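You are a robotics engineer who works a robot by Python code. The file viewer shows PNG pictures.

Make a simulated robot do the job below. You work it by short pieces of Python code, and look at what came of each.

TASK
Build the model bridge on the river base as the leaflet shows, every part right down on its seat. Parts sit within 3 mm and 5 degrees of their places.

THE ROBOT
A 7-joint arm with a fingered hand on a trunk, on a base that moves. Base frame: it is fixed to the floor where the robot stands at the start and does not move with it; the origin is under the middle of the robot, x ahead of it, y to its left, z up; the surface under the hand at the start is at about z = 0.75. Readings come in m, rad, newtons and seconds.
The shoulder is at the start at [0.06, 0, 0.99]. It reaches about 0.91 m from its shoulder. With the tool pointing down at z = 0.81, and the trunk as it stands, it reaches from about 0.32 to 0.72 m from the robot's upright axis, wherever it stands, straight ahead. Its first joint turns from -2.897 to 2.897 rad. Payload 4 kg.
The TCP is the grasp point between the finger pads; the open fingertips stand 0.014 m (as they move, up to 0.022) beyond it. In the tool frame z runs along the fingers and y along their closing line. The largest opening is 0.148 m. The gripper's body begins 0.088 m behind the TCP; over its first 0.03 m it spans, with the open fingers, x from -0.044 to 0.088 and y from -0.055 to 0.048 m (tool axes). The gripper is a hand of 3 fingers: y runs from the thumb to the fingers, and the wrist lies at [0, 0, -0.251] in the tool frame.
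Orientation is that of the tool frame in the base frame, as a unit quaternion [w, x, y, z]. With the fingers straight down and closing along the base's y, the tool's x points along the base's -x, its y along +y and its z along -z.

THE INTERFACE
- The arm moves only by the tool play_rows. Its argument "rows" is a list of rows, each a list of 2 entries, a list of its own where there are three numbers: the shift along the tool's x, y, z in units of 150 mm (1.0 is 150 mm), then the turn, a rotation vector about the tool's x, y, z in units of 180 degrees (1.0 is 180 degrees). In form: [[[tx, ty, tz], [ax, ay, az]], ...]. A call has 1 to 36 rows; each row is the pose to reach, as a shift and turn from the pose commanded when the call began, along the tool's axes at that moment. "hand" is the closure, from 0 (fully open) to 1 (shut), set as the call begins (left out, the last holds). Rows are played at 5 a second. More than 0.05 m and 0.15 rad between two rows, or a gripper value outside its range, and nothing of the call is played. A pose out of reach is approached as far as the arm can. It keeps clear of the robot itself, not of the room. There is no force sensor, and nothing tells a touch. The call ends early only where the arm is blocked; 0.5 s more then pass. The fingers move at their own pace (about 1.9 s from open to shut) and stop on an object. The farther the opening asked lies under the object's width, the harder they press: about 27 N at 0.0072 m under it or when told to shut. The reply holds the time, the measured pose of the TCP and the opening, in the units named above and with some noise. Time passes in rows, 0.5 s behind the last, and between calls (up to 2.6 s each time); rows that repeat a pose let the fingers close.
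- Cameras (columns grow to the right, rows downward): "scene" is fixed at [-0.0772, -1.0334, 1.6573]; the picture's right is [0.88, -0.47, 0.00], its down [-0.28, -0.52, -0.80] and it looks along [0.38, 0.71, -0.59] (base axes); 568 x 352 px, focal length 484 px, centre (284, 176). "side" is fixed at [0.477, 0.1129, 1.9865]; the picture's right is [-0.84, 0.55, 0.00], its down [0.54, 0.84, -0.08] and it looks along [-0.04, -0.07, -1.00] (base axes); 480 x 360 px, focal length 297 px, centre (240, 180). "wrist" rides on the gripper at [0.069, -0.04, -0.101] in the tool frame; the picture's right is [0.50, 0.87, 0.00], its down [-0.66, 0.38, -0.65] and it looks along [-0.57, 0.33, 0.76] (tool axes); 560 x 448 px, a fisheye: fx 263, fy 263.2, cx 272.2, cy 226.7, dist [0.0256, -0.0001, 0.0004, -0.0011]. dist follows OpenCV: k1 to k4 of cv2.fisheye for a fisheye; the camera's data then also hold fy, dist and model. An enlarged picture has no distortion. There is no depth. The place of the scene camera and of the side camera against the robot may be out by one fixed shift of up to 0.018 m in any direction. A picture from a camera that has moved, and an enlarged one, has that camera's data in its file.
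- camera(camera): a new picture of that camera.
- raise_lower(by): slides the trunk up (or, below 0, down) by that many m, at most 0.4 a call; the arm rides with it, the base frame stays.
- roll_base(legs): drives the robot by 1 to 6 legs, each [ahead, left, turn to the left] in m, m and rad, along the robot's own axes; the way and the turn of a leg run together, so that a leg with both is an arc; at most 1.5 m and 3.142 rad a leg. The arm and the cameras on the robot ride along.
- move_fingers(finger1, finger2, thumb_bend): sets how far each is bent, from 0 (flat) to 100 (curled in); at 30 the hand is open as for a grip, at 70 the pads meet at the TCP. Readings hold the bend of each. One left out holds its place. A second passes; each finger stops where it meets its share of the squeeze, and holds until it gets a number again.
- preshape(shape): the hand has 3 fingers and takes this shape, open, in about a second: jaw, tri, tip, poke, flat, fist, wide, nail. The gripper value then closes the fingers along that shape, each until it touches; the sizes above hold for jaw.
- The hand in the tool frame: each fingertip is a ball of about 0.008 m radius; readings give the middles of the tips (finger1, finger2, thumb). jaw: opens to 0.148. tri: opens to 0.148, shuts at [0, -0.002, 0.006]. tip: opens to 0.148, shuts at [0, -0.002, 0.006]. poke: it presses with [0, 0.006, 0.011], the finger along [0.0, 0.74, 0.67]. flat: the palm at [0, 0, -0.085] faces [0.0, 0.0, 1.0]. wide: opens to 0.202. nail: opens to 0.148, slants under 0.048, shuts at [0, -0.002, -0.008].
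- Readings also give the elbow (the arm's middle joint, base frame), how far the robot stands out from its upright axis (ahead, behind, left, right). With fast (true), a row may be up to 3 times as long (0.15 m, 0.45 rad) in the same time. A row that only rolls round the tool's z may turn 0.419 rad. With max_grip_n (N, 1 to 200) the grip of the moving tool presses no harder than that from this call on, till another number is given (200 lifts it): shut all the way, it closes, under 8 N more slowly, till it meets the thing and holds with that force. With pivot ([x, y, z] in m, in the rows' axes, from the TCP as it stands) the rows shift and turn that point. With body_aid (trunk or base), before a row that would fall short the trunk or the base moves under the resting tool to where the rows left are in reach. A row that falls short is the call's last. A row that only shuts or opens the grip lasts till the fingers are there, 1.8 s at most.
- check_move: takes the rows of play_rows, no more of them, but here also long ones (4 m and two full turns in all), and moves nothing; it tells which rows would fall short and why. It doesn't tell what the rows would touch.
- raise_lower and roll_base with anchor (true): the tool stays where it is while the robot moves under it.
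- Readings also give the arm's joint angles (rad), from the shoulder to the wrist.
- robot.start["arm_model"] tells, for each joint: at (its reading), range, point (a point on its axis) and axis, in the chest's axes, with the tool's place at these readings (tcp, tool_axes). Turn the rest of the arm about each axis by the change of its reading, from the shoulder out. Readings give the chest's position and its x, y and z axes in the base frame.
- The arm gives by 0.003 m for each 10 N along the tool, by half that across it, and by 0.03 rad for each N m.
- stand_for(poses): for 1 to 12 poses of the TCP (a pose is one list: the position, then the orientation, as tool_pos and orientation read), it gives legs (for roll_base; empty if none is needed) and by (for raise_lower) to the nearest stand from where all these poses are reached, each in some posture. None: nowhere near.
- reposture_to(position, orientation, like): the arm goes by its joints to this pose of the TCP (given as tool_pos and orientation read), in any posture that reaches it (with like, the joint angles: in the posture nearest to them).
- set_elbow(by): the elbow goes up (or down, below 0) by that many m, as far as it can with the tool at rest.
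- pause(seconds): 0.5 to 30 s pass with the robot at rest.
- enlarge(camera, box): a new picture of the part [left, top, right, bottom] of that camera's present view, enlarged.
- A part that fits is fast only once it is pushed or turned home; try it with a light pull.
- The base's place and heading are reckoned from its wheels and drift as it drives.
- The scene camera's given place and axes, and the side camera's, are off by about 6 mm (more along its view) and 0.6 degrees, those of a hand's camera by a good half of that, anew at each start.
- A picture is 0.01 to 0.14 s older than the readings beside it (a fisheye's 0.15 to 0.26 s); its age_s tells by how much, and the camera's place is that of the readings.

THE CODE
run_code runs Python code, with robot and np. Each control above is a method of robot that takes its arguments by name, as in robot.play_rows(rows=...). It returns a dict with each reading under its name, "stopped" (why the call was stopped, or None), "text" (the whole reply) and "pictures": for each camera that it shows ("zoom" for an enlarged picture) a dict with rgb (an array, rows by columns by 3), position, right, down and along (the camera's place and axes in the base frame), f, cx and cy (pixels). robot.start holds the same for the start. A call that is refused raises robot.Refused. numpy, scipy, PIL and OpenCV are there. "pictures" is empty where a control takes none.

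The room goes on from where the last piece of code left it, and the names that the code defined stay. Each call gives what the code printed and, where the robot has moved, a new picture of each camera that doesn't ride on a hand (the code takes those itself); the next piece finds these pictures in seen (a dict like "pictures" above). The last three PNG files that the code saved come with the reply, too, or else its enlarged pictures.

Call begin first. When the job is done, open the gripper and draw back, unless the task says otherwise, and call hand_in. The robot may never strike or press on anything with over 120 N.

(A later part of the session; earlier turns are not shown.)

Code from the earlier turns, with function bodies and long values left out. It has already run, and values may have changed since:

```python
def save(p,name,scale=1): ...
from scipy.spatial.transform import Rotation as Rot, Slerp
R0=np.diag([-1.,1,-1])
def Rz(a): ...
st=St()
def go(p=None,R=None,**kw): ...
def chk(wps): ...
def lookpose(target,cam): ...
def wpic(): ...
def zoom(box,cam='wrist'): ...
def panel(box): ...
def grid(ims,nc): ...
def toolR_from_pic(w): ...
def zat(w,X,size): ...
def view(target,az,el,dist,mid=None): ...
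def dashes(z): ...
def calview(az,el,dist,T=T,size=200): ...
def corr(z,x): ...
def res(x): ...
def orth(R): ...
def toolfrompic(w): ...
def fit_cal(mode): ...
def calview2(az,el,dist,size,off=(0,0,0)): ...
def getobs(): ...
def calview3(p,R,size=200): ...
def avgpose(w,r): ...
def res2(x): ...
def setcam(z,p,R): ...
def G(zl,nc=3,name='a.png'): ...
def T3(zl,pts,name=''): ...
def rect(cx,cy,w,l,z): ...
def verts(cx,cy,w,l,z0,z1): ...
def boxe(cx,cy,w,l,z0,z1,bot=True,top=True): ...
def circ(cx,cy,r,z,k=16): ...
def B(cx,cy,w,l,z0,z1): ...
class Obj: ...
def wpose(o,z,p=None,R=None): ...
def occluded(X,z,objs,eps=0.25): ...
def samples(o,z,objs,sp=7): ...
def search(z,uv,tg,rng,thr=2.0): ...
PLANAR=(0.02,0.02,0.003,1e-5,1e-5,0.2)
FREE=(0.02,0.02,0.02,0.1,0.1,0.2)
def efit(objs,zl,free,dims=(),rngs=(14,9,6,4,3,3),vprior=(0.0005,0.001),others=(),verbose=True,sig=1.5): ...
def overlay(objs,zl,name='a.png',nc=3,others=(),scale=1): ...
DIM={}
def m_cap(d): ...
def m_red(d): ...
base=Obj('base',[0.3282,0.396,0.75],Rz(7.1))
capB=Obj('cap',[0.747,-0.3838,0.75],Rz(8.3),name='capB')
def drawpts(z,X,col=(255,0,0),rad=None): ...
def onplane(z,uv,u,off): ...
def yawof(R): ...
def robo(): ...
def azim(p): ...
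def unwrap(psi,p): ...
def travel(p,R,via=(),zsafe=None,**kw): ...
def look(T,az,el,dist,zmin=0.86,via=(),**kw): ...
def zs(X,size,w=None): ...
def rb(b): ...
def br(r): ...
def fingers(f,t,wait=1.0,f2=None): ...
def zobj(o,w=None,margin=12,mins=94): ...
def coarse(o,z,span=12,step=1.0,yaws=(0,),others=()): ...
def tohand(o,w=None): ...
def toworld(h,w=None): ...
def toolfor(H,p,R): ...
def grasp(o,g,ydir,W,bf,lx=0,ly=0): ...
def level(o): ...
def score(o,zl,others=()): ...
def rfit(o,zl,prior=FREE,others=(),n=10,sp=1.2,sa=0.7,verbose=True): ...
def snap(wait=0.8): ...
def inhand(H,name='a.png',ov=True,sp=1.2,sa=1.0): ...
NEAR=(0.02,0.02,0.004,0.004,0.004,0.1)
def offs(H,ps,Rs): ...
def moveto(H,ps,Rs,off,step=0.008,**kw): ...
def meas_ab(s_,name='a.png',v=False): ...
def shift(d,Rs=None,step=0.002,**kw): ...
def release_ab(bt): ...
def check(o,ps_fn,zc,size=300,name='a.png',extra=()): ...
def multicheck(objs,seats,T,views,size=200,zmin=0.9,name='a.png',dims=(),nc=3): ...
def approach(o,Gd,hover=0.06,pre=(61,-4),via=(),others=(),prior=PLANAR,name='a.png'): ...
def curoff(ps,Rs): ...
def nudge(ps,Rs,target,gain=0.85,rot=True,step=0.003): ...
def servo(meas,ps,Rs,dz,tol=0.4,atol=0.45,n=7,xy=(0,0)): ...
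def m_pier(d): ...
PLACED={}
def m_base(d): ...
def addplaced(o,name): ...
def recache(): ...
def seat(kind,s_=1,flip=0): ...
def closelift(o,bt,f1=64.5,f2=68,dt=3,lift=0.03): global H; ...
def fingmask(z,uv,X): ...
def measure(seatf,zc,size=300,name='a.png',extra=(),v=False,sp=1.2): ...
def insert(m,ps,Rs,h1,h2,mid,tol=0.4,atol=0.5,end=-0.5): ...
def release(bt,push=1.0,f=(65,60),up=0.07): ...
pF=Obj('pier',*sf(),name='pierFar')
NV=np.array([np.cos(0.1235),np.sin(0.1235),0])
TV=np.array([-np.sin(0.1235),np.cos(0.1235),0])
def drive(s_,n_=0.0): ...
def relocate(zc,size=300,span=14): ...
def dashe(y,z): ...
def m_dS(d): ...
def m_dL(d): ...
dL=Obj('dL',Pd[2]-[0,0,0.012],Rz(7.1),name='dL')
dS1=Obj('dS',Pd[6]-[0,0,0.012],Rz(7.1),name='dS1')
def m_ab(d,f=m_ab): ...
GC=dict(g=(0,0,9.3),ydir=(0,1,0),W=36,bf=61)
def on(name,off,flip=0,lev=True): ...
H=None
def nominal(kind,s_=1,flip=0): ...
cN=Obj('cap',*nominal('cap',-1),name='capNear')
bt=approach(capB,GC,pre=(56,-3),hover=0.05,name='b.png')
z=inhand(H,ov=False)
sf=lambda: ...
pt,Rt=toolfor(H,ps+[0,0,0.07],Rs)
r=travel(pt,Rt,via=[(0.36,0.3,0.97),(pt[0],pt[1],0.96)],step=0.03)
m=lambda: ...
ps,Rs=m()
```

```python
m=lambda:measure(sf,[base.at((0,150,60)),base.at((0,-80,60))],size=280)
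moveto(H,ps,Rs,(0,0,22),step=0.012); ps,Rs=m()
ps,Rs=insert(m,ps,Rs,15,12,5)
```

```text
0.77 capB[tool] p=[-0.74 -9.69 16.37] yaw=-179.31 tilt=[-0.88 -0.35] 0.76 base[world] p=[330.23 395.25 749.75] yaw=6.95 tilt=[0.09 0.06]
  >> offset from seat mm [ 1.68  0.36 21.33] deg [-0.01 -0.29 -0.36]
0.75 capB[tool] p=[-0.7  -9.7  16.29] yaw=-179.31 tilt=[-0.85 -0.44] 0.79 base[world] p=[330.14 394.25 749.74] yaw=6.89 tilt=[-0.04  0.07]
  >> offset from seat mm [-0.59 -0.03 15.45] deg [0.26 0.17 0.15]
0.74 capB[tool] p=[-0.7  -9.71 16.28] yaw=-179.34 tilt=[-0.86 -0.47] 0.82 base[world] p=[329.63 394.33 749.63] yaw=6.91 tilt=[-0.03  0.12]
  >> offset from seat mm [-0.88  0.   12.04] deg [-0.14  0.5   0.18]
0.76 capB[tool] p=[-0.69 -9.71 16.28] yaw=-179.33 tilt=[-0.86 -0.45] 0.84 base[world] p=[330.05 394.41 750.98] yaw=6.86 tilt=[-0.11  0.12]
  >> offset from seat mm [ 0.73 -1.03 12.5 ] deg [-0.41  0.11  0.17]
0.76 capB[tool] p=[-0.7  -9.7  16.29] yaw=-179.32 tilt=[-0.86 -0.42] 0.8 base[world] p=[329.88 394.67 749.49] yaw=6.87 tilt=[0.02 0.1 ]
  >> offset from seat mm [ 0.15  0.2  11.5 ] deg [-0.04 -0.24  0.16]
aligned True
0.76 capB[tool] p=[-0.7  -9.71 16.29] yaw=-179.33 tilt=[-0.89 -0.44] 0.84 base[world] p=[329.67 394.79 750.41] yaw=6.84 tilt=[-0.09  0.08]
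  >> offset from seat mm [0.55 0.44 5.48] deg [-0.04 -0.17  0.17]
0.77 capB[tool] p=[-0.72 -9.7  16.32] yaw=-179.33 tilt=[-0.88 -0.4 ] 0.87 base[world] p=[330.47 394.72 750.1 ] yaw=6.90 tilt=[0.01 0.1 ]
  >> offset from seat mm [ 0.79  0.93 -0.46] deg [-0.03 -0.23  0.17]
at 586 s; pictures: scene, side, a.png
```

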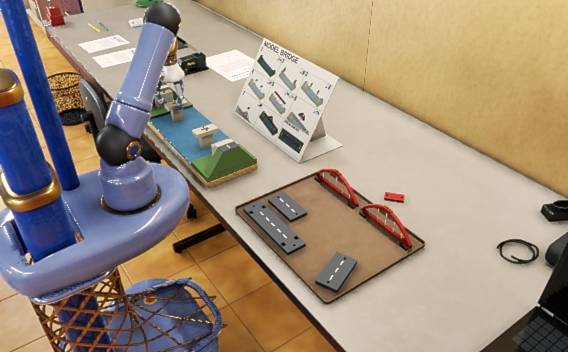

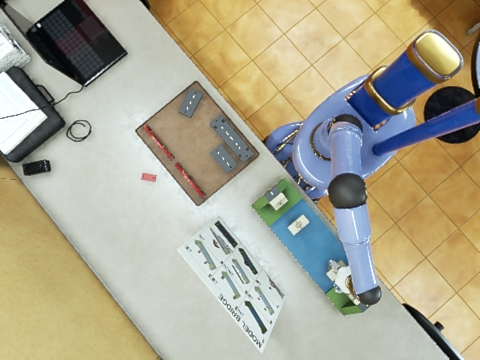

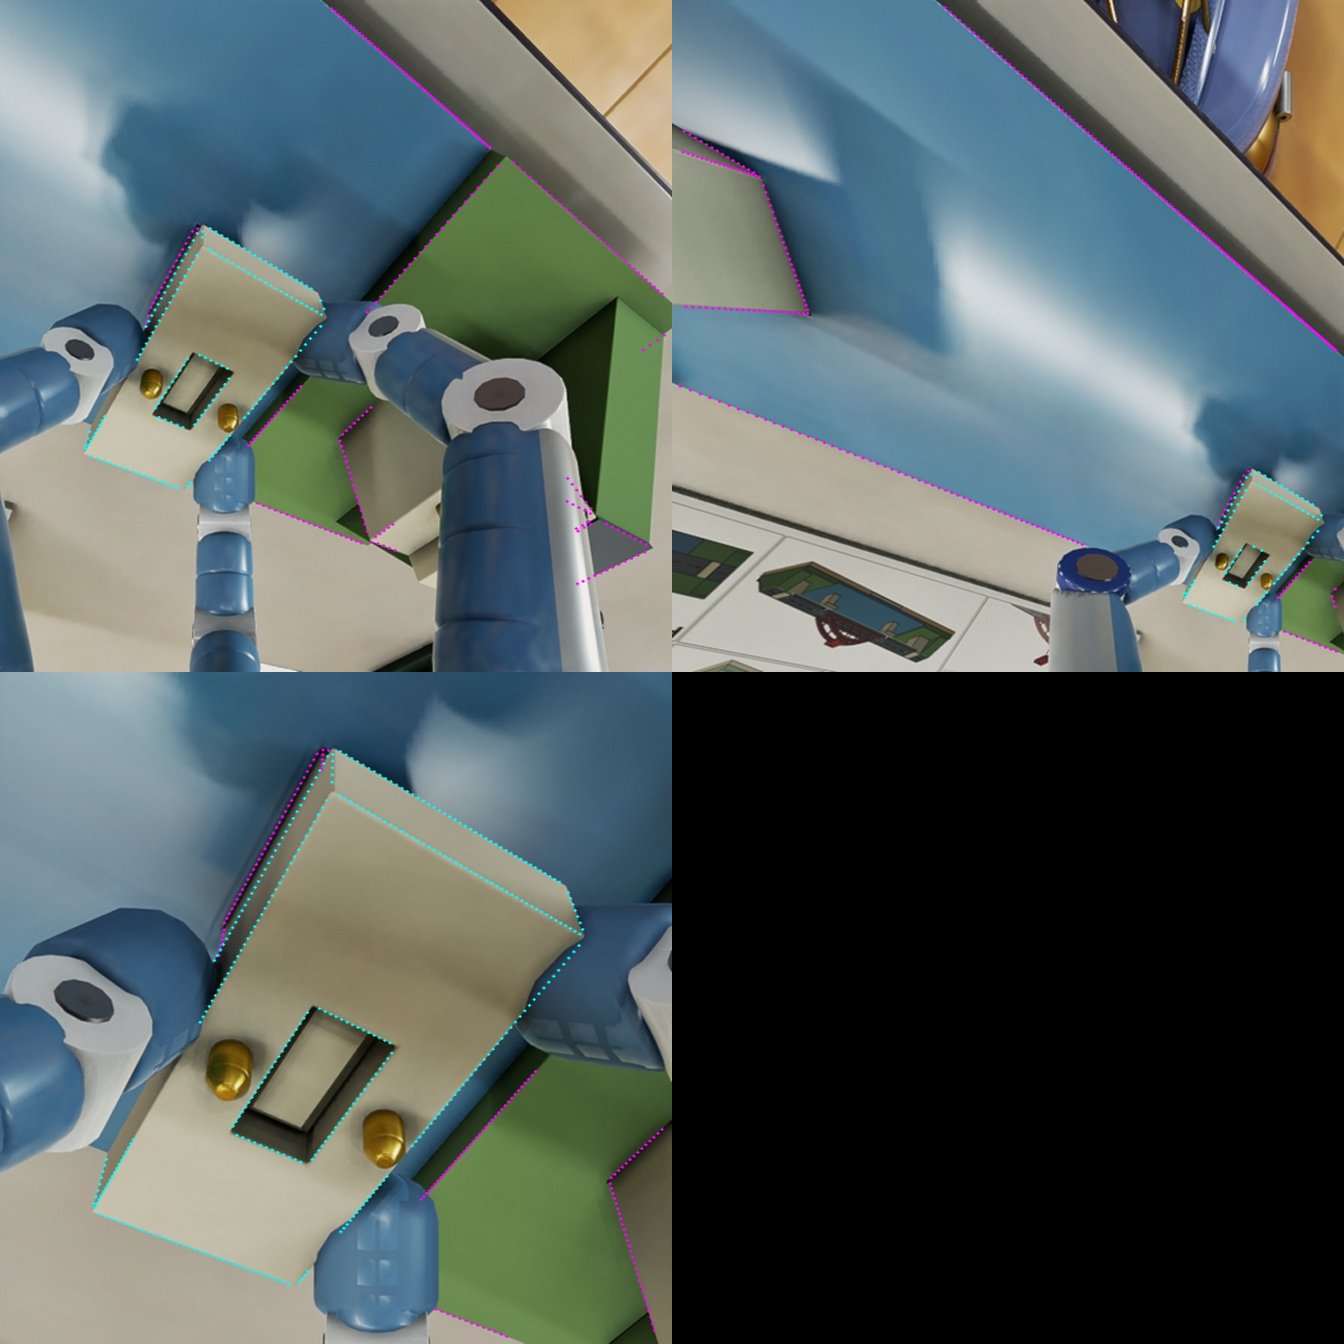

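```python
shift((-0.6,-0.7,0),Rs)
release(bt,push=0.2,f=(58.5,54),up=0.1); H=None
fingers(35,35,wait=0)
del PLACED['pierFar']; recache()
cF=Obj('cap',*nominal('cap',1),name='capFar')
zl=multicheck([pF,cF],[lambda:nominal('pier',1),lambda:nominal('cap',1)],base.at((0,125,70)),[(15,50,0.27),(70,50,0.27),(125,50,0.27)],size=200)
addplaced(pF,'pierFar'); addplaced(cF,'capFar')
```

```text
fingers [58.0, 58.0, 52.0] [[26.2, 16.6, 6.3], [-25.8, 16.0, 5.8], [-0.3, -41.7, 5.6]] None
fingers [54.0, 54.0, 48.0] [[33.2, 19.7, 5.8], [-33.3, 19.1, 5.5], [-0.1, -49.0, 5.9]] None
fingers [35.0, 35.0, 35.0] [[62.6, 36.2, 6.3], [-63.8, 36.4, 6.1], [0.3, -73.7, 6.7]] None
look 15 50 0.27 [0.249 0.501 0.952] None [-0.532, 0.297, 0.693, 1.794, -0.506, 1.031, 0.271]
look 70 50 0.27 [0.292 0.454 0.952] None [0.061, 0.169, 0.953, 1.979, -0.11, 0.789, -1.192]
look 125 50 0.27 [0.355 0.462 0.952] None [0.124, 0.599, 1.072, 1.593, -0.288, 1.145, -2.142]
base[world] p=[330.16 394.42 750.02] yaw=6.88 tilt=[-0.  0.]
pierFar offset mm [ 0.15 -0.01  0.04] deg [-0.01 -0.03 -0.03] score 0.78
capFar offset mm [-0.32 -0.34  0.09] deg [-0.05  0.01  0.27] score 0.76
at 602 s; pictures: scene, side, a.png
```

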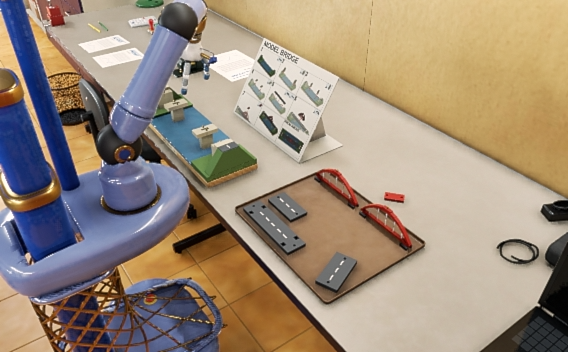

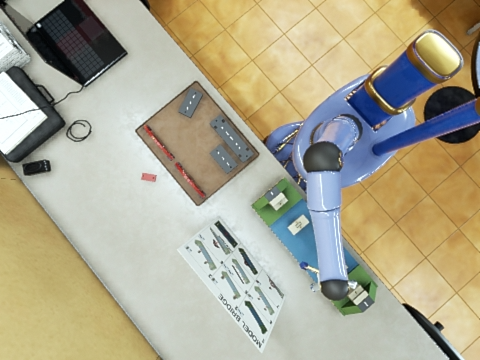

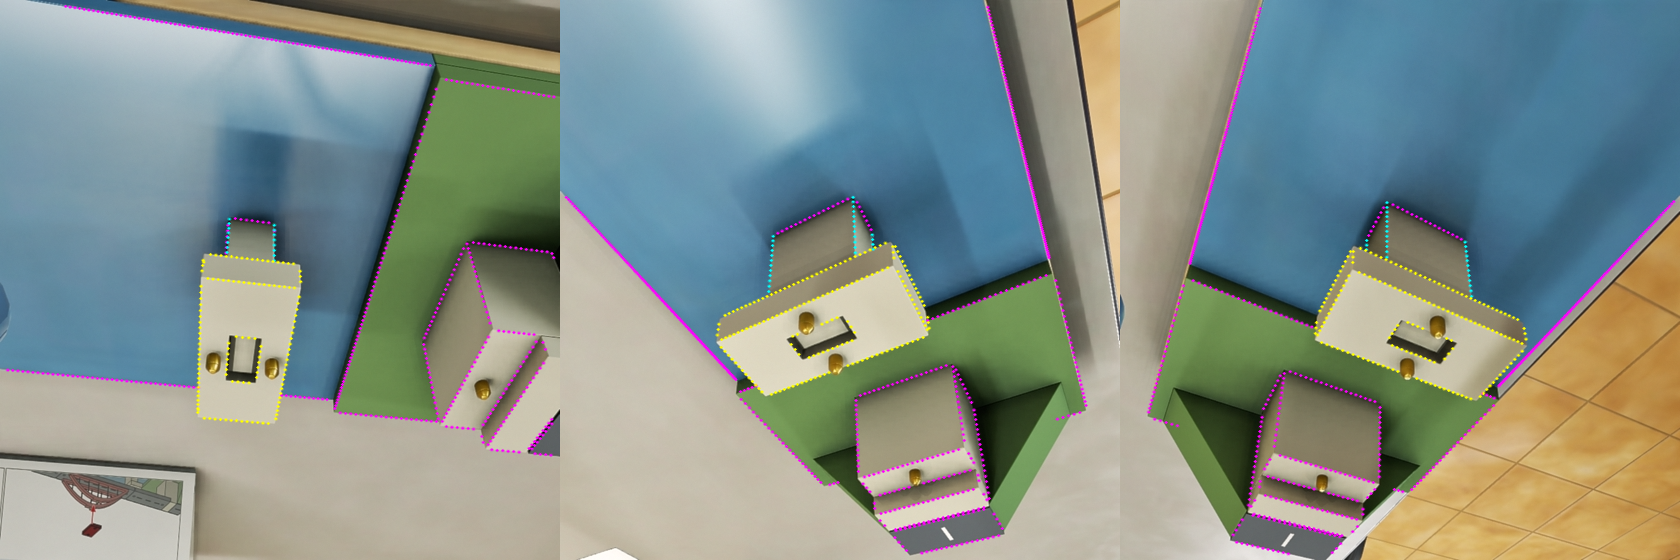

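```python
GD=dict(g=(0,0,9.3),ydir=(1,0,0),W=58,bf=58)
dS1.p[:2]+=[0.001,-0.001]
pg,Rg,bt=grasp(dS1,**GD); print(pg,bt,yawof(Rg))
fingers(53,bt-1,wait=0.5)
r=travel(pg+[0,0,0.06],Rg,via=[(0.35,0.35,0.98),(0.43,0.03,0.98),(pg[0],pg[1],0.93)]); print(r['joint angles'])
w=snap(); z=zobj(dS1,margin=30); coarse(dS1,z,span=10); rfit(dS1,[z],PLANAR)
dL.p[:2]+=dS1.p[:2]-[0.44069,-0.09221]; rfit(dL,[z],PLANAR)
pg,Rg,bt=grasp(dS1,**GD); go(pg+[0,0,0.016],Rg,step=0.01)
w=snap(); z=zobj(dS1,margin=30); rfit(dS1,[z],PLANAR); print(tohand(dS1),st.last['fingertips'])
overlay([dS1,dL],[z],nc=1,scale=1.4); save(zoom([255,165,335,240],'scene'),'b.png',1.5)
```

```text
[ 0.4629 -0.0906  0.7681] 43.027027027027025 -82.92034951418883
fingers [53.0, 53.0, 44.0] [[33.8, 20.0, 6.4], [-33.7, 20.2, 6.8], [0.2, -59.5, 5.4]] None
t 609.4 pos [ 0.463  -0.093   0.8234] err mm [ 0.1 -2.4 -4.7] rot err deg [ 0.17 -0.15 -0.11] w 0.0713 bend [53.0, 53.0, 44.0] stopped None
[0.913, 0.518, 0.459, 1.848, -0.297, 0.84, -0.284]
coarse 7.01 [0. 0. 0.] 0
fit n=223 inl=0.98 med=0.10px
   dS1[world] p=[441.68 -93.03 752.71] yaw=7.00 tilt=[-0.  0.] sd [0.06 0.06 0.21] [0.   0.   0.08]
   score 0.92 agree 10/10 moved [-0.01  0.18 -0.09]
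fit n=176 inl=0.93 med=0.07px
   dL[world] p=[ 367.88 -147.4   752.98] yaw=7.01 tilt=[0. 0.] sd [0.1  0.08 0.32] [0.   0.   0.05]
   score 0.89 agree 8/10 moved [0.05 0.07 0.18]
t 611.7 pos [ 0.4612 -0.0888  0.786 ] err mm [-1.7  1.6  2. ] rot err deg [0.23 0.26 0.05] w 0.0713 bend [53.0, 53.0, 44.0] stopped None
fit n=228 inl=0.97 med=0.06px
   dS1[world] p=[441.11 -93.33 753.96] yaw=6.96 tilt=[-0.  0.] sd [0.05 0.05 0.16] [0.   0.   0.08]
   score 0.89 agree 7/10 moved [-0.57 -0.3   1.24]
dS1[tool] p=[ -2.33 -20.89  32.56] yaw=90.14 tilt=[0.14 0.19] [[0.0338, 0.02, 0.0064], [-0.0337, 0.0202, 0.0068], [0.0002, -0.0595, 0.0054]]
at 612 s; pictures: scene, side, a.png, b.png
```

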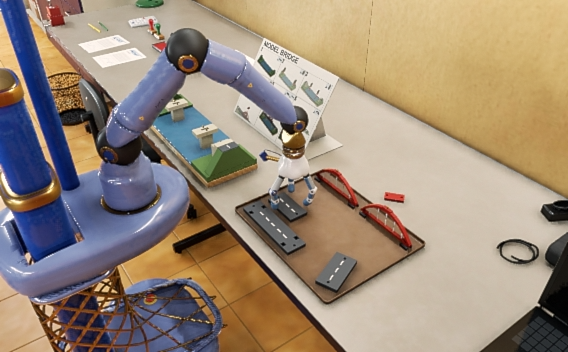

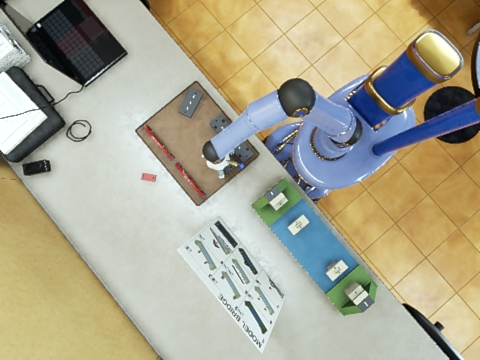

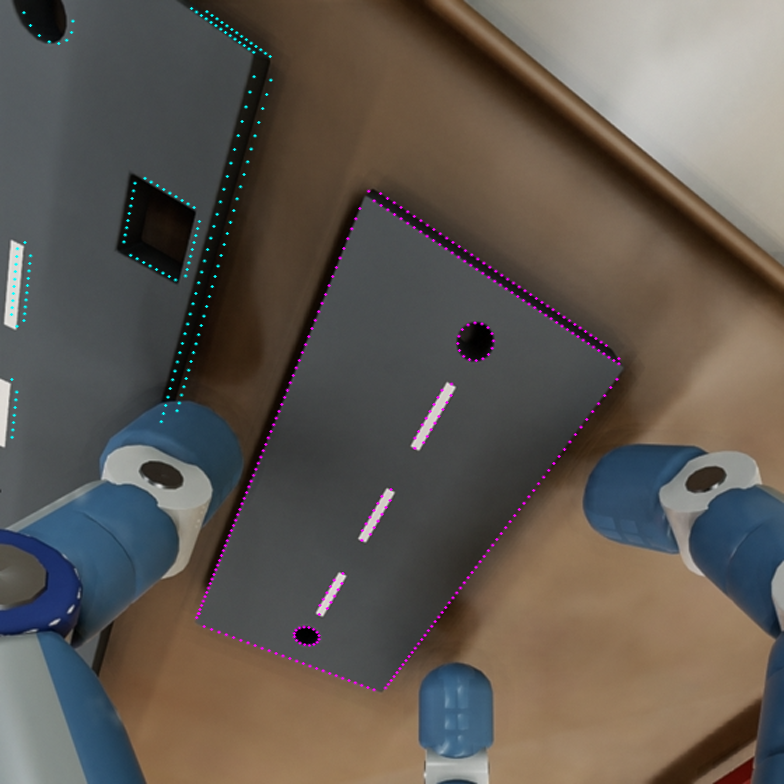

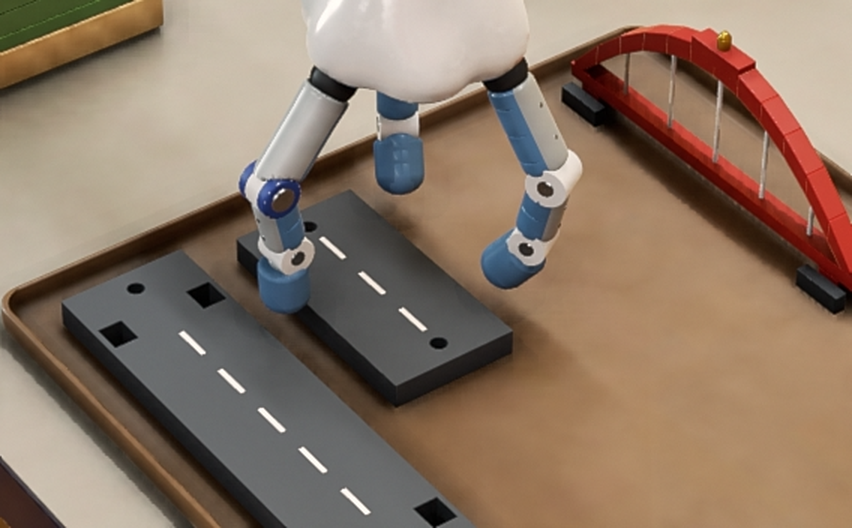

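```python
def relmeas(o,others=()):
    w=snap(); z=zobj(o,margin=15); rfit(o,[z],NEAR,others=others,verbose=False,n=4); h=tohand(o); level(o)
    print(h,np.round(np.array(st.last['fingertips'])*1000,1).tolist()); return h,z
h=tohand(dS1)
go(st.p+st.R@np.array([h.p[0],h.p[1]+0.0208,h.p[2]-0.021]),step=0.004,quiet=True); h,z=relmeas(dS1)
for i in range(6):
    z0=h.p[2]; shift((0,0,-1.2)); h,z=relmeas(dS1)
    if h.p[2]<0.0145 or (i>0 and z0-h.p[2]<0.0003 and zp-z0<0.0006): break
    zp=z0
overlay([dS1],[z],nc=1,scale=1.4); save(zoom([255,165,335,240],'scene'),'b.png',1.5)
```

```text
dS1[tool] p=[  0.36 -20.63  21.13] yaw=90.15 tilt=[0.02 0.22] [[33.8, 20.0, 6.4], [-33.7, 20.2, 6.8], [0.2, -59.5, 5.4]]
dS1[tool] p=[  0.38 -20.67  19.89] yaw=90.14 tilt=[0.05 0.19] [[33.8, 20.0, 6.4], [-33.7, 20.2, 6.8], [0.2, -59.5, 5.4]]
dS1[tool] p=[  0.31 -20.79  18.36] yaw=90.15 tilt=[0.01 0.22] [[33.8, 20.0, 6.4], [-33.7, 20.2, 6.8], [0.2, -59.5, 5.4]]
dS1[tool] p=[  0.33 -20.85  17.15] yaw=90.15 tilt=[0.01 0.2 ] [[33.8, 20.0, 6.4], [-33.7, 20.2, 6.8], [0.2, -59.5, 5.4]]
dS1[tool] p=[  0.28 -20.9   16.29] yaw=90.15 tilt=[0.01 0.17] [[33.8, 20.0, 6.4], [-33.7, 20.2, 6.8], [0.2, -59.5, 5.4]]
dS1[tool] p=[  0.16 -21.05  15.98] yaw=90.14 tilt=[-0.15  0.3 ] [[33.8, 20.0, 6.4], [-35.8, 20.1, 5.6], [0.2, -59.5, 5.4]]
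dS1[tool] p=[  0.99 -20.97  15.97] yaw=90.16 tilt=[-0.22  0.39] [[33.9, 19.0, 7.8], [-34.0, 20.3, 6.4], [0.2, -59.5, 5.4]]
at 622 s; pictures: scene, side, a.png, b.png
```

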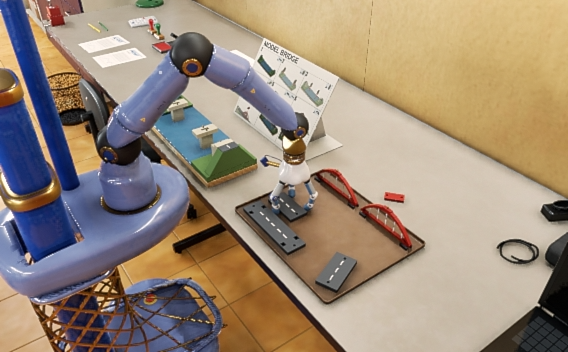

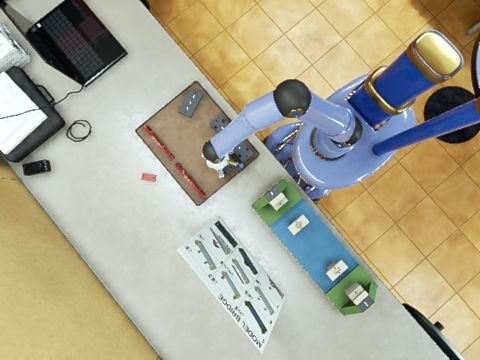

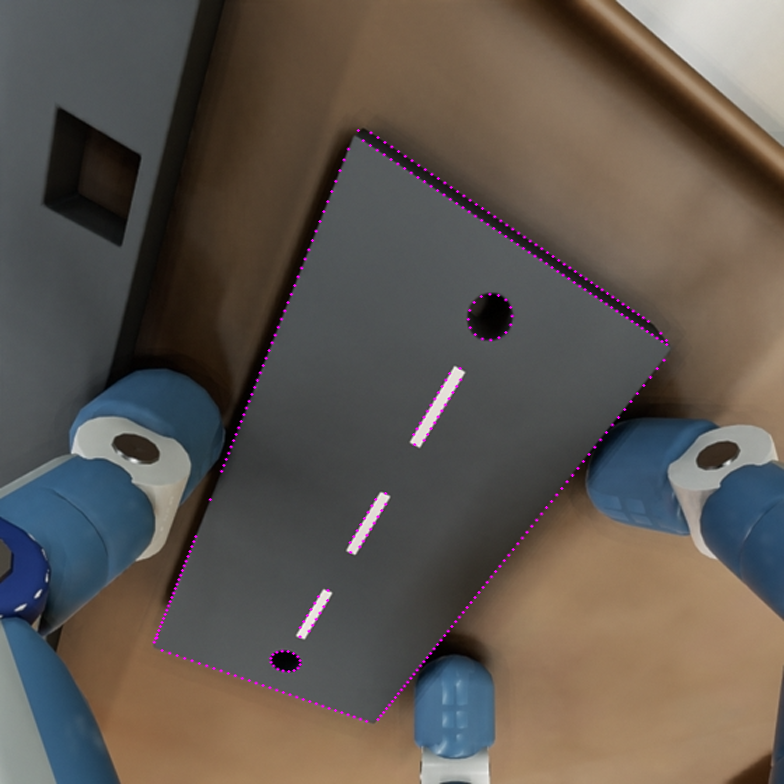

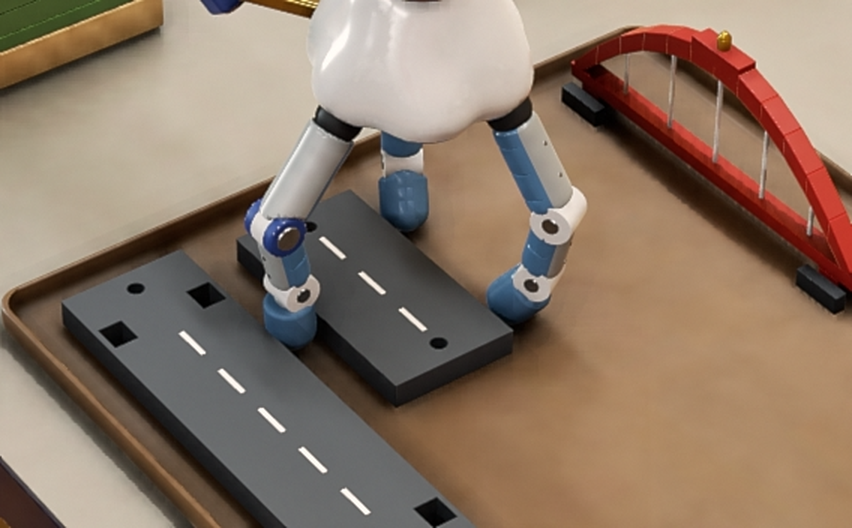

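```python
shift((0,0,2.0)); h,z=relmeas(dS1)
def inhand(H,name='a.png',ov=True,sp=1.2,sa=1.0,co=0):
    w=snap(); z=zobj(H,margin=16)
    if co: coarse(H,z,span=co,step=0.75,yaws=(-3,-1.5,0,1.5,3))
    rfit(H,[z],FREE,sp=sp,sa=sa); print('   world',toworld(H))
    if ov: overlay([H],[z],name,nc=1,scale=1.3)
    return z
def closelift(o,bt,f1=64.5,f2=68,dt=3,lift=0.03):
    global H
    H=tohand(o)
    fingers(f1,bt-1.0,wait=0.5); fingers(f2,bt+dt)
    z=inhand(H,ov=False,co=5)
    r=go(st.p+[0,0,lift],step=0.004); return inhand(H)
z=closelift(dS1,bt,f1=56.5,f2=60.5,dt=3,lift=0.012)
save(zoom([255,165,335,240],'scene'),'b.png',1.5)
```

```text
dS1[tool] p=[  0.77 -20.77  16.18] yaw=90.14 tilt=[0.02 0.26] [[33.3, 18.6, 6.4], [-35.0, 20.0, 5.6], [0.2, -59.5, 5.4]]
fingers [56.0, 56.0, 44.0] [[27.3, 16.9, 7.3], [-28.7, 17.0, 5.9], [-0.4, -60.5, 5.6]] None
fingers [60.0, 61.0, 45.0] [[25.2, 13.2, 4.9], [-19.4, 15.3, 5.9], [-0.2, -55.2, 6.0]] None
coarse 7.33 [3.25 0.25 0.  ] -3
fit n=245 inl=0.96 med=0.11px
   dS1[tool] p=[  3.81 -20.7   15.74] yaw=87.42 tilt=[-0.21 -0.8 ] sd [0.06 0.09 0.17] [0.41 0.16 0.07]
   score 0.88 agree 8/10 moved [-0.21 -0.18 -0.44]
   world dS1[world] p=[441.2 -90.7 754.3] yaw=9.64 tilt=[0.8  0.41]
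t 629.4 pos [ 0.4619 -0.0898  0.7806] err mm [-0.3  2.1 -1.4] rot err deg [ 0.2  -0.01 -0.  ] w 0.0574 bend [60.0, 61.0, 45.0] stopped None
fit n=238 inl=0.95 med=0.09px
   dS1[tool] p=[  4.02 -20.54  15.85] yaw=87.12 tilt=[-0.36 -1.94] sd [0.07 0.09 0.18] [0.41 0.16 0.07]
   score 0.86 agree 6/10 moved [0.22 0.16 0.11]
   world dS1[world] p=[441.38 -88.91 765.37] yaw=9.96 tilt=[2.1  0.74]
at 630 s; pictures: scene, side, a.png, b.png
```

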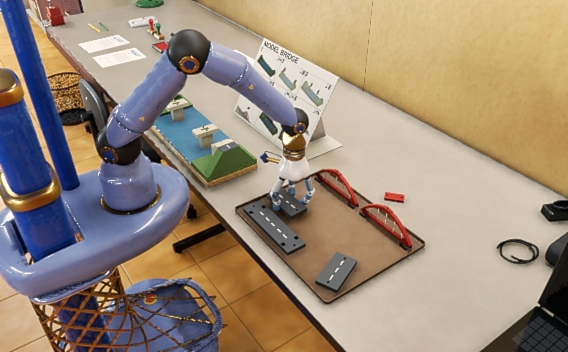

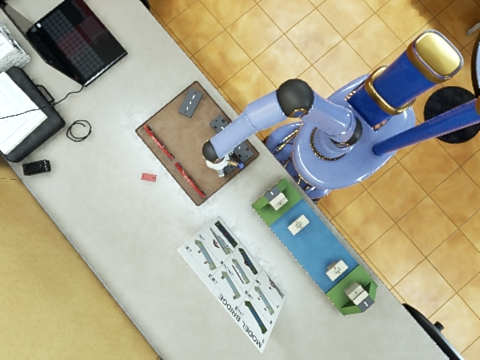

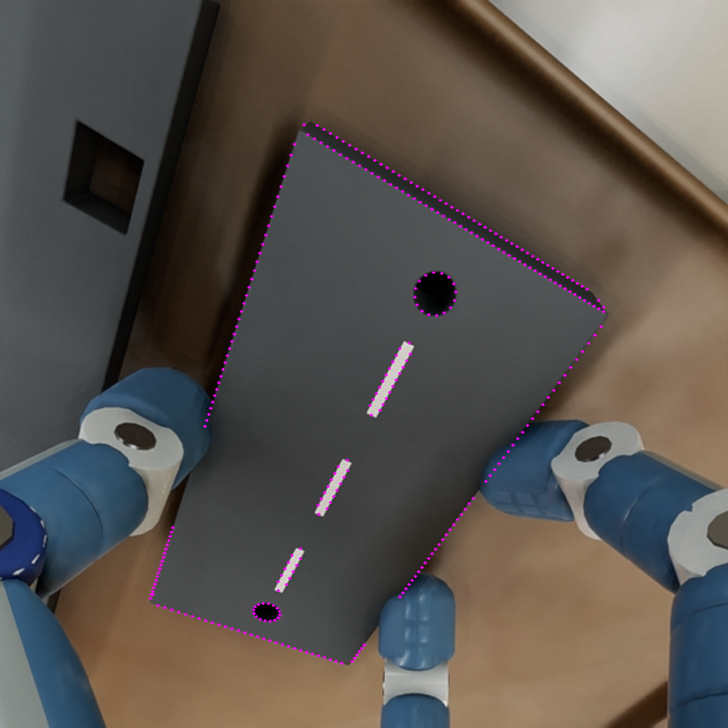

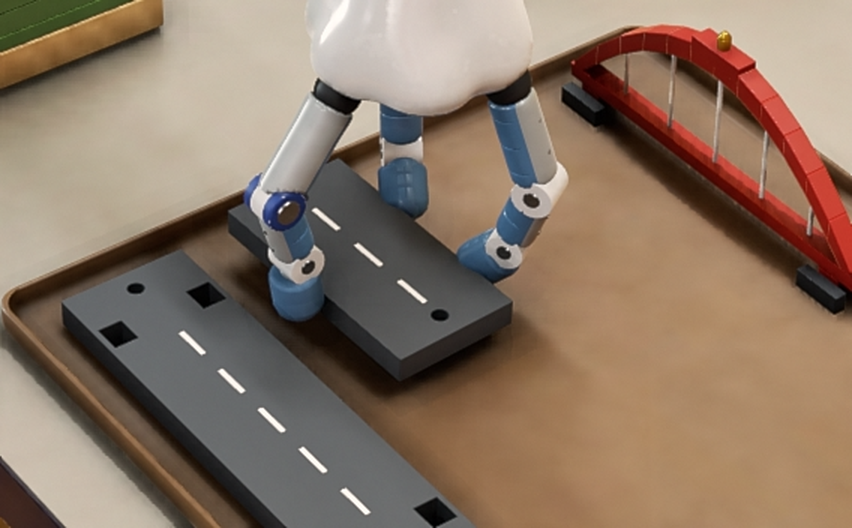

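```python
robot.pause(seconds=6); z=inhand(H,ov=False)
go(st.p+NV*0.04,step=0.02); go(st.p-TV*0.04,step=0.02); z=inhand(H,ov=False); print(st.last['fingertips'])
```

```text
fit n=240 inl=0.95 med=0.09px
   dS1[tool] p=[  4.02 -20.54  15.81] yaw=87.12 tilt=[-0.38 -1.93] sd [0.06 0.09 0.17] [0.41 0.16 0.07]
   score 0.86 agree 7/10 moved [-0.   -0.   -0.03]
   world dS1[world] p=[441.38 -88.91 765.4 ] yaw=9.95 tilt=[2.09 0.76]
t 637.9 pos [ 0.502  -0.0858  0.7798] err mm [ 0.  -0.3 -1.4] rot err deg [ 0.09  0.04 -0.02] w 0.0574 bend [60.0, 61.0, 45.0] stopped None
t 638.6 pos [ 0.5064 -0.1262  0.7805] err mm [-0.5 -1.  -0.7] rot err deg [ 0.09  0.04 -0.02] w 0.0574 bend [60.0, 61.0, 45.0] stopped None
fit n=239 inl=0.96 med=0.09px
   dS1[tool] p=[  4.03 -20.52  15.84] yaw=87.07 tilt=[-0.39 -1.95] sd [0.07 0.09 0.17] [0.41 0.16 0.07]
   score 0.87 agree 7/10 moved [0.01 0.03 0.02]
   world dS1[world] p=[ 485.68 -124.42  764.38] yaw=10.04 tilt=[2.09 0.79]
[[0.0252, 0.0132, 0.0049], [-0.0202, 0.0162, 0.0059], [-0.0002, -0.0552, 0.006]]
at 639 s; pictures: scene, side, 999_zoom.png, 1004_zoom.png
```

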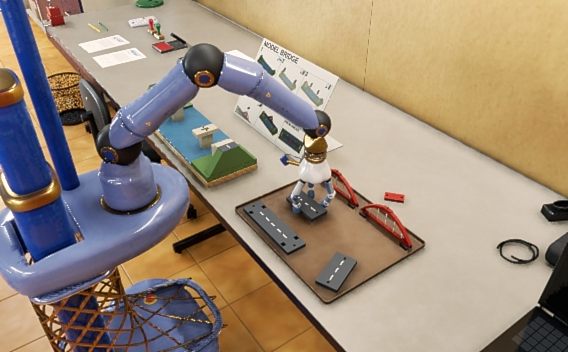

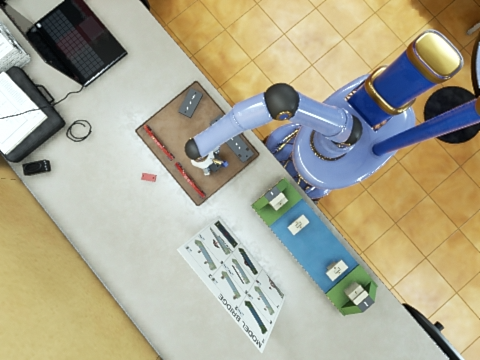

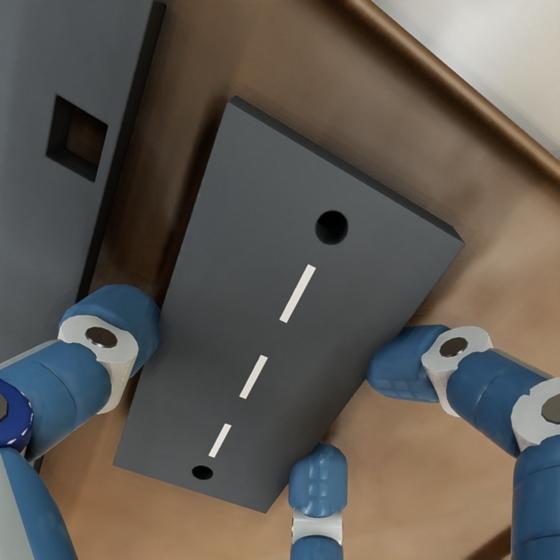

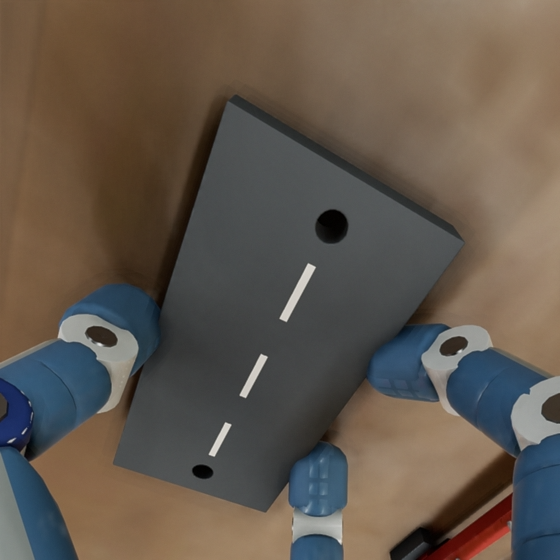

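```python
def pinrel(name,y,z):
    kind,p,R=PLACED[name]; c=[p+R@np.array([0,a,z]) for a in y]; return c
def span(pa,pb,flip=0):
    if pa[1]>pb[1]: pa,pb=pb,pa
    d=pb-pa; return base.at((pa+pb)/2),base.R@Rz(-np.degrees(np.arctan2(d[0],d[1]))+flip)
def pins():
    P=pinrel('abNear',[12],DIM['ab']['h'])+pinrel('capNear',[-12,12],14)+pinrel('capFar',[-12,12],14)+pinrel('abFar',[12],DIM['ab']['h'])
    return sorted(P,key=lambda p:p[1])
print(np.array(pins()))
PIN=pins()
sf=lambda:span(PIN[0],PIN[1],0)
level(base); base.p[2]=0.7497; ps,Rs=sf(); pt,Rt=toolfor(H,ps+[0,0,0.05],Rs); print(pt,yawof(Rt))
go(st.p+[0,0,0.15],step=0.02,quiet=True)
r=travel(pt,Rt,via=[(0.42,0.05,0.935),(pt[0],pt[1],0.935)],step=0.02); print(r['joint angles'])
m=lambda:measure(sf,[base.at((0,-130,70))],size=320)
ps,Rs=m()
moveto(H,ps,Rs,(0,1,22),step=0.01); ps,Rs=m()
```

```text
[[  -0.1205 -213.06     97.7252]
 [  -0.7583 -122.0558   97.6881]
 [  -0.4737  -98.0577   97.7911]
 [  -0.2588   97.6778   97.9035]
 [  -0.3702  121.6775   97.8807]
 [  -0.2314  212.7301   97.8252]]
[0.3704 0.2261 0.9135] -85.62912582884238
t 646.2 pos [0.3682 0.2261 0.913 ] err mm [-2.2  0.  -0.5] rot err deg [0.23 0.07 0.09] w 0.0573 bend [60.0, 61.0, 45.0] stopped None
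[0.517, 0.12, 0.864, 2.11, -0.147, 0.963, 0.496]
0.76 dS1[tool] p=[  3.96 -20.39  16.04] yaw=86.99 tilt=[-0.49 -1.76] 0.91 base[world] p=[330.56 394.39 750.1 ] yaw=6.94 tilt=[ 0.07 -0.09]
  >> offset from seat mm [-2.41  0.21 49.56] deg [0.04 0.1  0.11]
0.7 dS1[tool] p=[  3.97 -20.44  15.96] yaw=86.96 tilt=[-0.8  -1.86] 0.88 base[world] p=[329.81 395.08 750.31] yaw=6.93 tilt=[-0.   -0.04]
  >> offset from seat mm [-0.95  0.67 22.1 ] deg [-0.23  0.63  0.1 ]
at 649 s; pictures: scene, side, a.png
```

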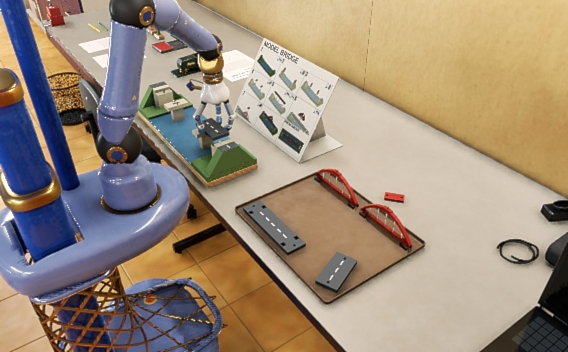

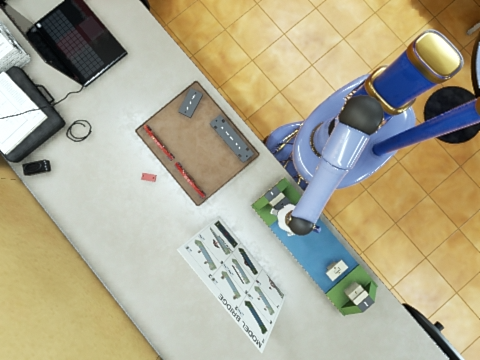

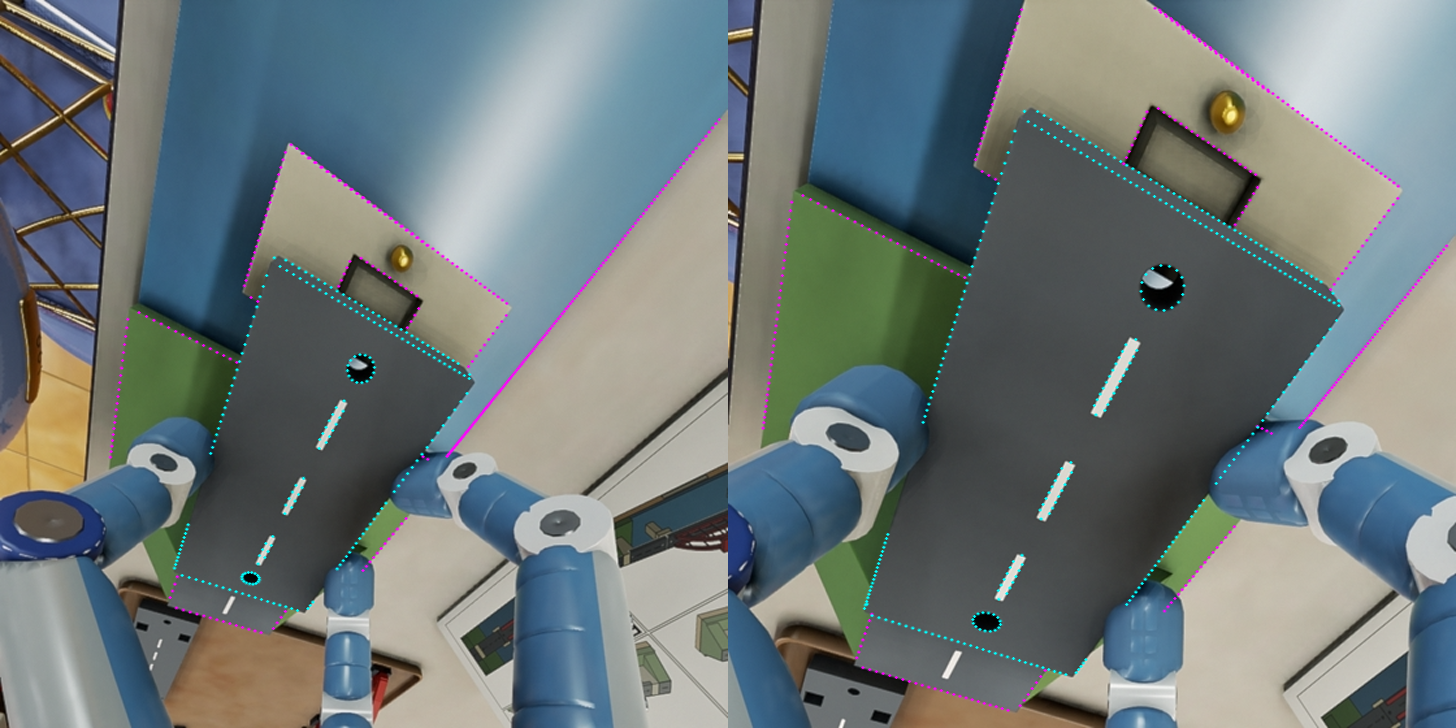

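```python
DB=np.array([0.3,0.6,0.2])
def nudge(ps,Rs,target,gain=0.85,rot=True,step=0.003):
    d,a=curoff(ps,Rs); o=toworld(H); e=np.array(target,float)-d; e[:2]*=gain
    a=np.where(np.abs(a)>DB,a*0.65,0) if rot else np.zeros(3)
    pt,Rt=toolfor(H,o.p+Rs@e/1000,Rs@Rot.from_rotvec(-np.radians(a)).as_matrix()@Rs.T@o.R)
    return go(pt,Rt,step=step,astep=0.03,quiet=True)
def servo(meas,ps,Rs,dz,tol=0.4,atol=0.45,n=8,xy=(0,0)):
    for i in range(n):
        d,a=curoff(ps,Rs)
        if np.abs(d[:2]-xy).max()<tol and (np.abs(a)<np.maximum(DB*1.5*atol/0.5,0.1)).all() and abs(d[2]-dz)<1.0: return ps,Rs,True
        nudge(ps,Rs,(*xy,dz),gain=1.0 if np.abs(d[:2]-xy).max()>2 else 0.7); ps,Rs=meas()
    return ps,Rs,False
ps,Rs=insert(m,ps,Rs,16,13.5,4.5)
```

```text
0.72 dS1[tool] p=[  3.98 -20.37  16.09] yaw=86.94 tilt=[-0.53 -1.92] 0.82 base[world] p=[331.42 394.04 749.83] yaw=6.87 tilt=[ 0.05 -0.08]
  >> offset from seat mm [ 1.29 -0.44 15.71] deg [-0.04 -0.23  0.21]
0.73 dS1[tool] p=[  4.   -20.38  16.08] yaw=86.92 tilt=[-0.58 -1.96] 0.82 base[world] p=[331.72 394.86 750.9 ] yaw=6.83 tilt=[ 0.17 -0.03]
  >> offset from seat mm [ 0.5   0.39 16.26] deg [-0.08 -0.23 -0.3 ]
0.74 dS1[tool] p=[  3.98 -20.37  16.05] yaw=86.94 tilt=[-0.49 -1.85] 0.83 base[world] p=[330.89 395.13 749.95] yaw=6.93 tilt=[ 0.11 -0.13]
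  >> offset from seat mm [-0.49 -0.08 13.67] deg [-0.16 -0.32 -0.32]
0.72 dS1[tool] p=[  4.   -20.35  16.06] yaw=86.94 tilt=[-0.42 -1.83] 0.82 base[world] p=[331.19 394.97 750.34] yaw=6.89 tilt=[ 0.08 -0.1 ]
  >> offset from seat mm [ 0.29  0.65 13.11] deg [-0.21 -0.4   0.2 ]
0.74 dS1[tool] p=[  3.98 -20.34  16.07] yaw=86.94 tilt=[-0.4  -1.81] 0.84 base[world] p=[329.93 394.29 750.25] yaw=6.86 tilt=[ 0.01 -0.03]
  >> offset from seat mm [ 0.55 -0.67 13.73] deg [-0.22 -0.42  0.19]
0.73 dS1[tool] p=[  3.99 -20.36  16.06] yaw=86.94 tilt=[-0.45 -1.84] 0.82 base[world] p=[330.79 394.69 750.24] yaw=6.90 tilt=[-0.01 -0.07]
  >> offset from seat mm [-0.23 -0.05 12.38] deg [-0.19 -0.38  0.18]
0.73 dS1[tool] p=[  3.98 -20.36  16.06] yaw=86.94 tilt=[-0.45 -1.83] 0.83 base[world] p=[330.23 394.59 750.29] yaw=6.88 tilt=[-0.02 -0.02]
  >> offset from seat mm [-0.23  0.09 13.61] deg [-0.2  -0.38  0.18]
aligned True
0.72 dS1[tool] p=[  4.01 -20.36  16.02] yaw=86.94 tilt=[-0.42 -1.86] 0.82 base[world] p=[330.16 394.11 749.97] yaw=6.85 tilt=[-0.07 -0.08]
  >> offset from seat mm [0.32 0.46 5.34] deg [-0.11 -0.38  0.2 ]
0.75 dS1[tool] p=[  4.   -20.46  15.63] yaw=86.89 tilt=[-1.31 -1.68] 0.85 base[world] p=[330.28 395.48 749.98] yaw=6.93 tilt=[-0.05 -0.11]
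  >> offset from seat mm [-0.22 -0.11  0.36] deg [-0.27  0.64  0.22]
at 662 s; pictures: scene, side, a.png
```

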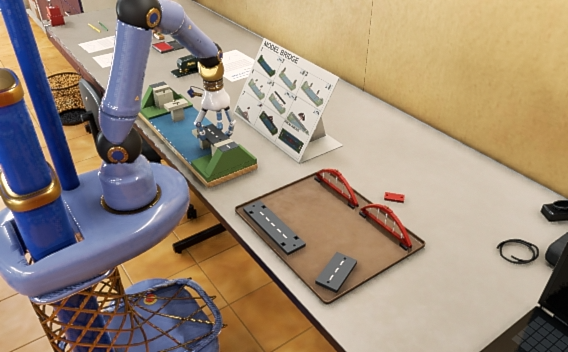

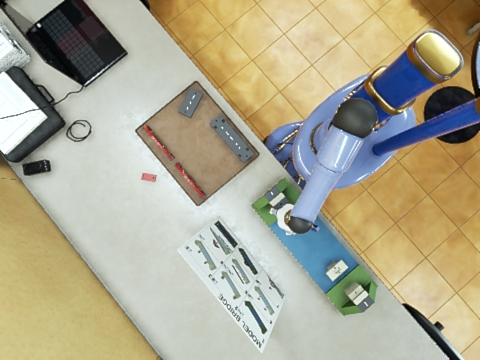

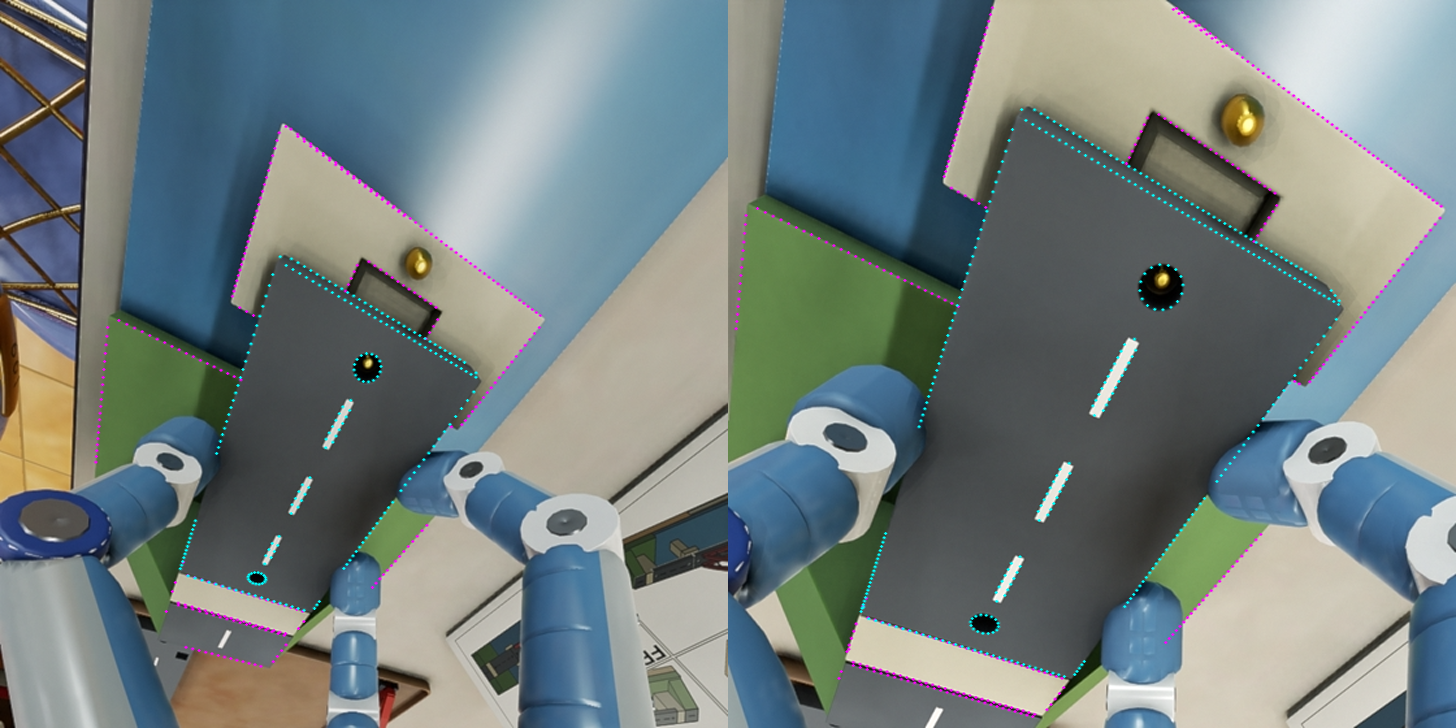

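```python
def release2(bt,f,dt=-4.5,push=0.3,up=0.1):
    global H
    if push: shift((0,0,-push))
    fingers(f,bt+dt,wait=0.8)
    go(st.p+[0,0,0.02],quiet=True,step=0.006); go(st.p+[0,0,up-0.02],quiet=True,step=0.02); H=None
release2(bt,53)
fingers(35,35,wait=0)
del PLACED['capNear']; recache()
dN=Obj('dS',*nominal('dS',-1),name='deckNear')
zl=multicheck([cN,dN],[lambda:nominal('cap',-1),lambda:nominal('dS',-1)],base.at((0,-155,90)),[(-80,50,0.27),(-35,48,0.27),(10,48,0.27)],size=220)
addplaced(cN,'capNear'); addplaced(dN,'deckNear')
```

```text
fingers [53.0, 53.0, 41.0] [[34.0, 19.6, 5.5], [-34.2, 19.5, 5.7], [0.2, -68.2, 6.3]] None
fingers [35.0, 35.0, 35.0] [[63.3, 36.0, 5.6], [-61.5, 35.9, 6.3], [0.5, -73.0, 6.3]] None
look -80 50 0.27 [0.337 0.31  0.972] None [0.108, 0.25, 0.915, 1.845, -0.405, 1.367, 1.428]
look -35 48 0.27 [0.289 0.284 0.969] None [0.232, -0.222, 0.92, 2.175, -0.152, 1.065, 0.461]
look 10 48 0.27 [0.276 0.229 0.969] None [-0.14, -0.473, 0.318, 2.443, 0.026, 0.86, -0.651]
base[world] p=[331.5  394.28 749.99] yaw=6.81 tilt=[-0.  0.]
capNear offset mm [-0.81 -0.13  0.08] deg [-0.53 -0.23 -0.71] score 0.86
deckNear offset mm [-1.1  -0.06  0.23] deg [-0.12  0.1   0.6 ] score 0.84
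at 676 s; pictures: scene, side, a.png
```

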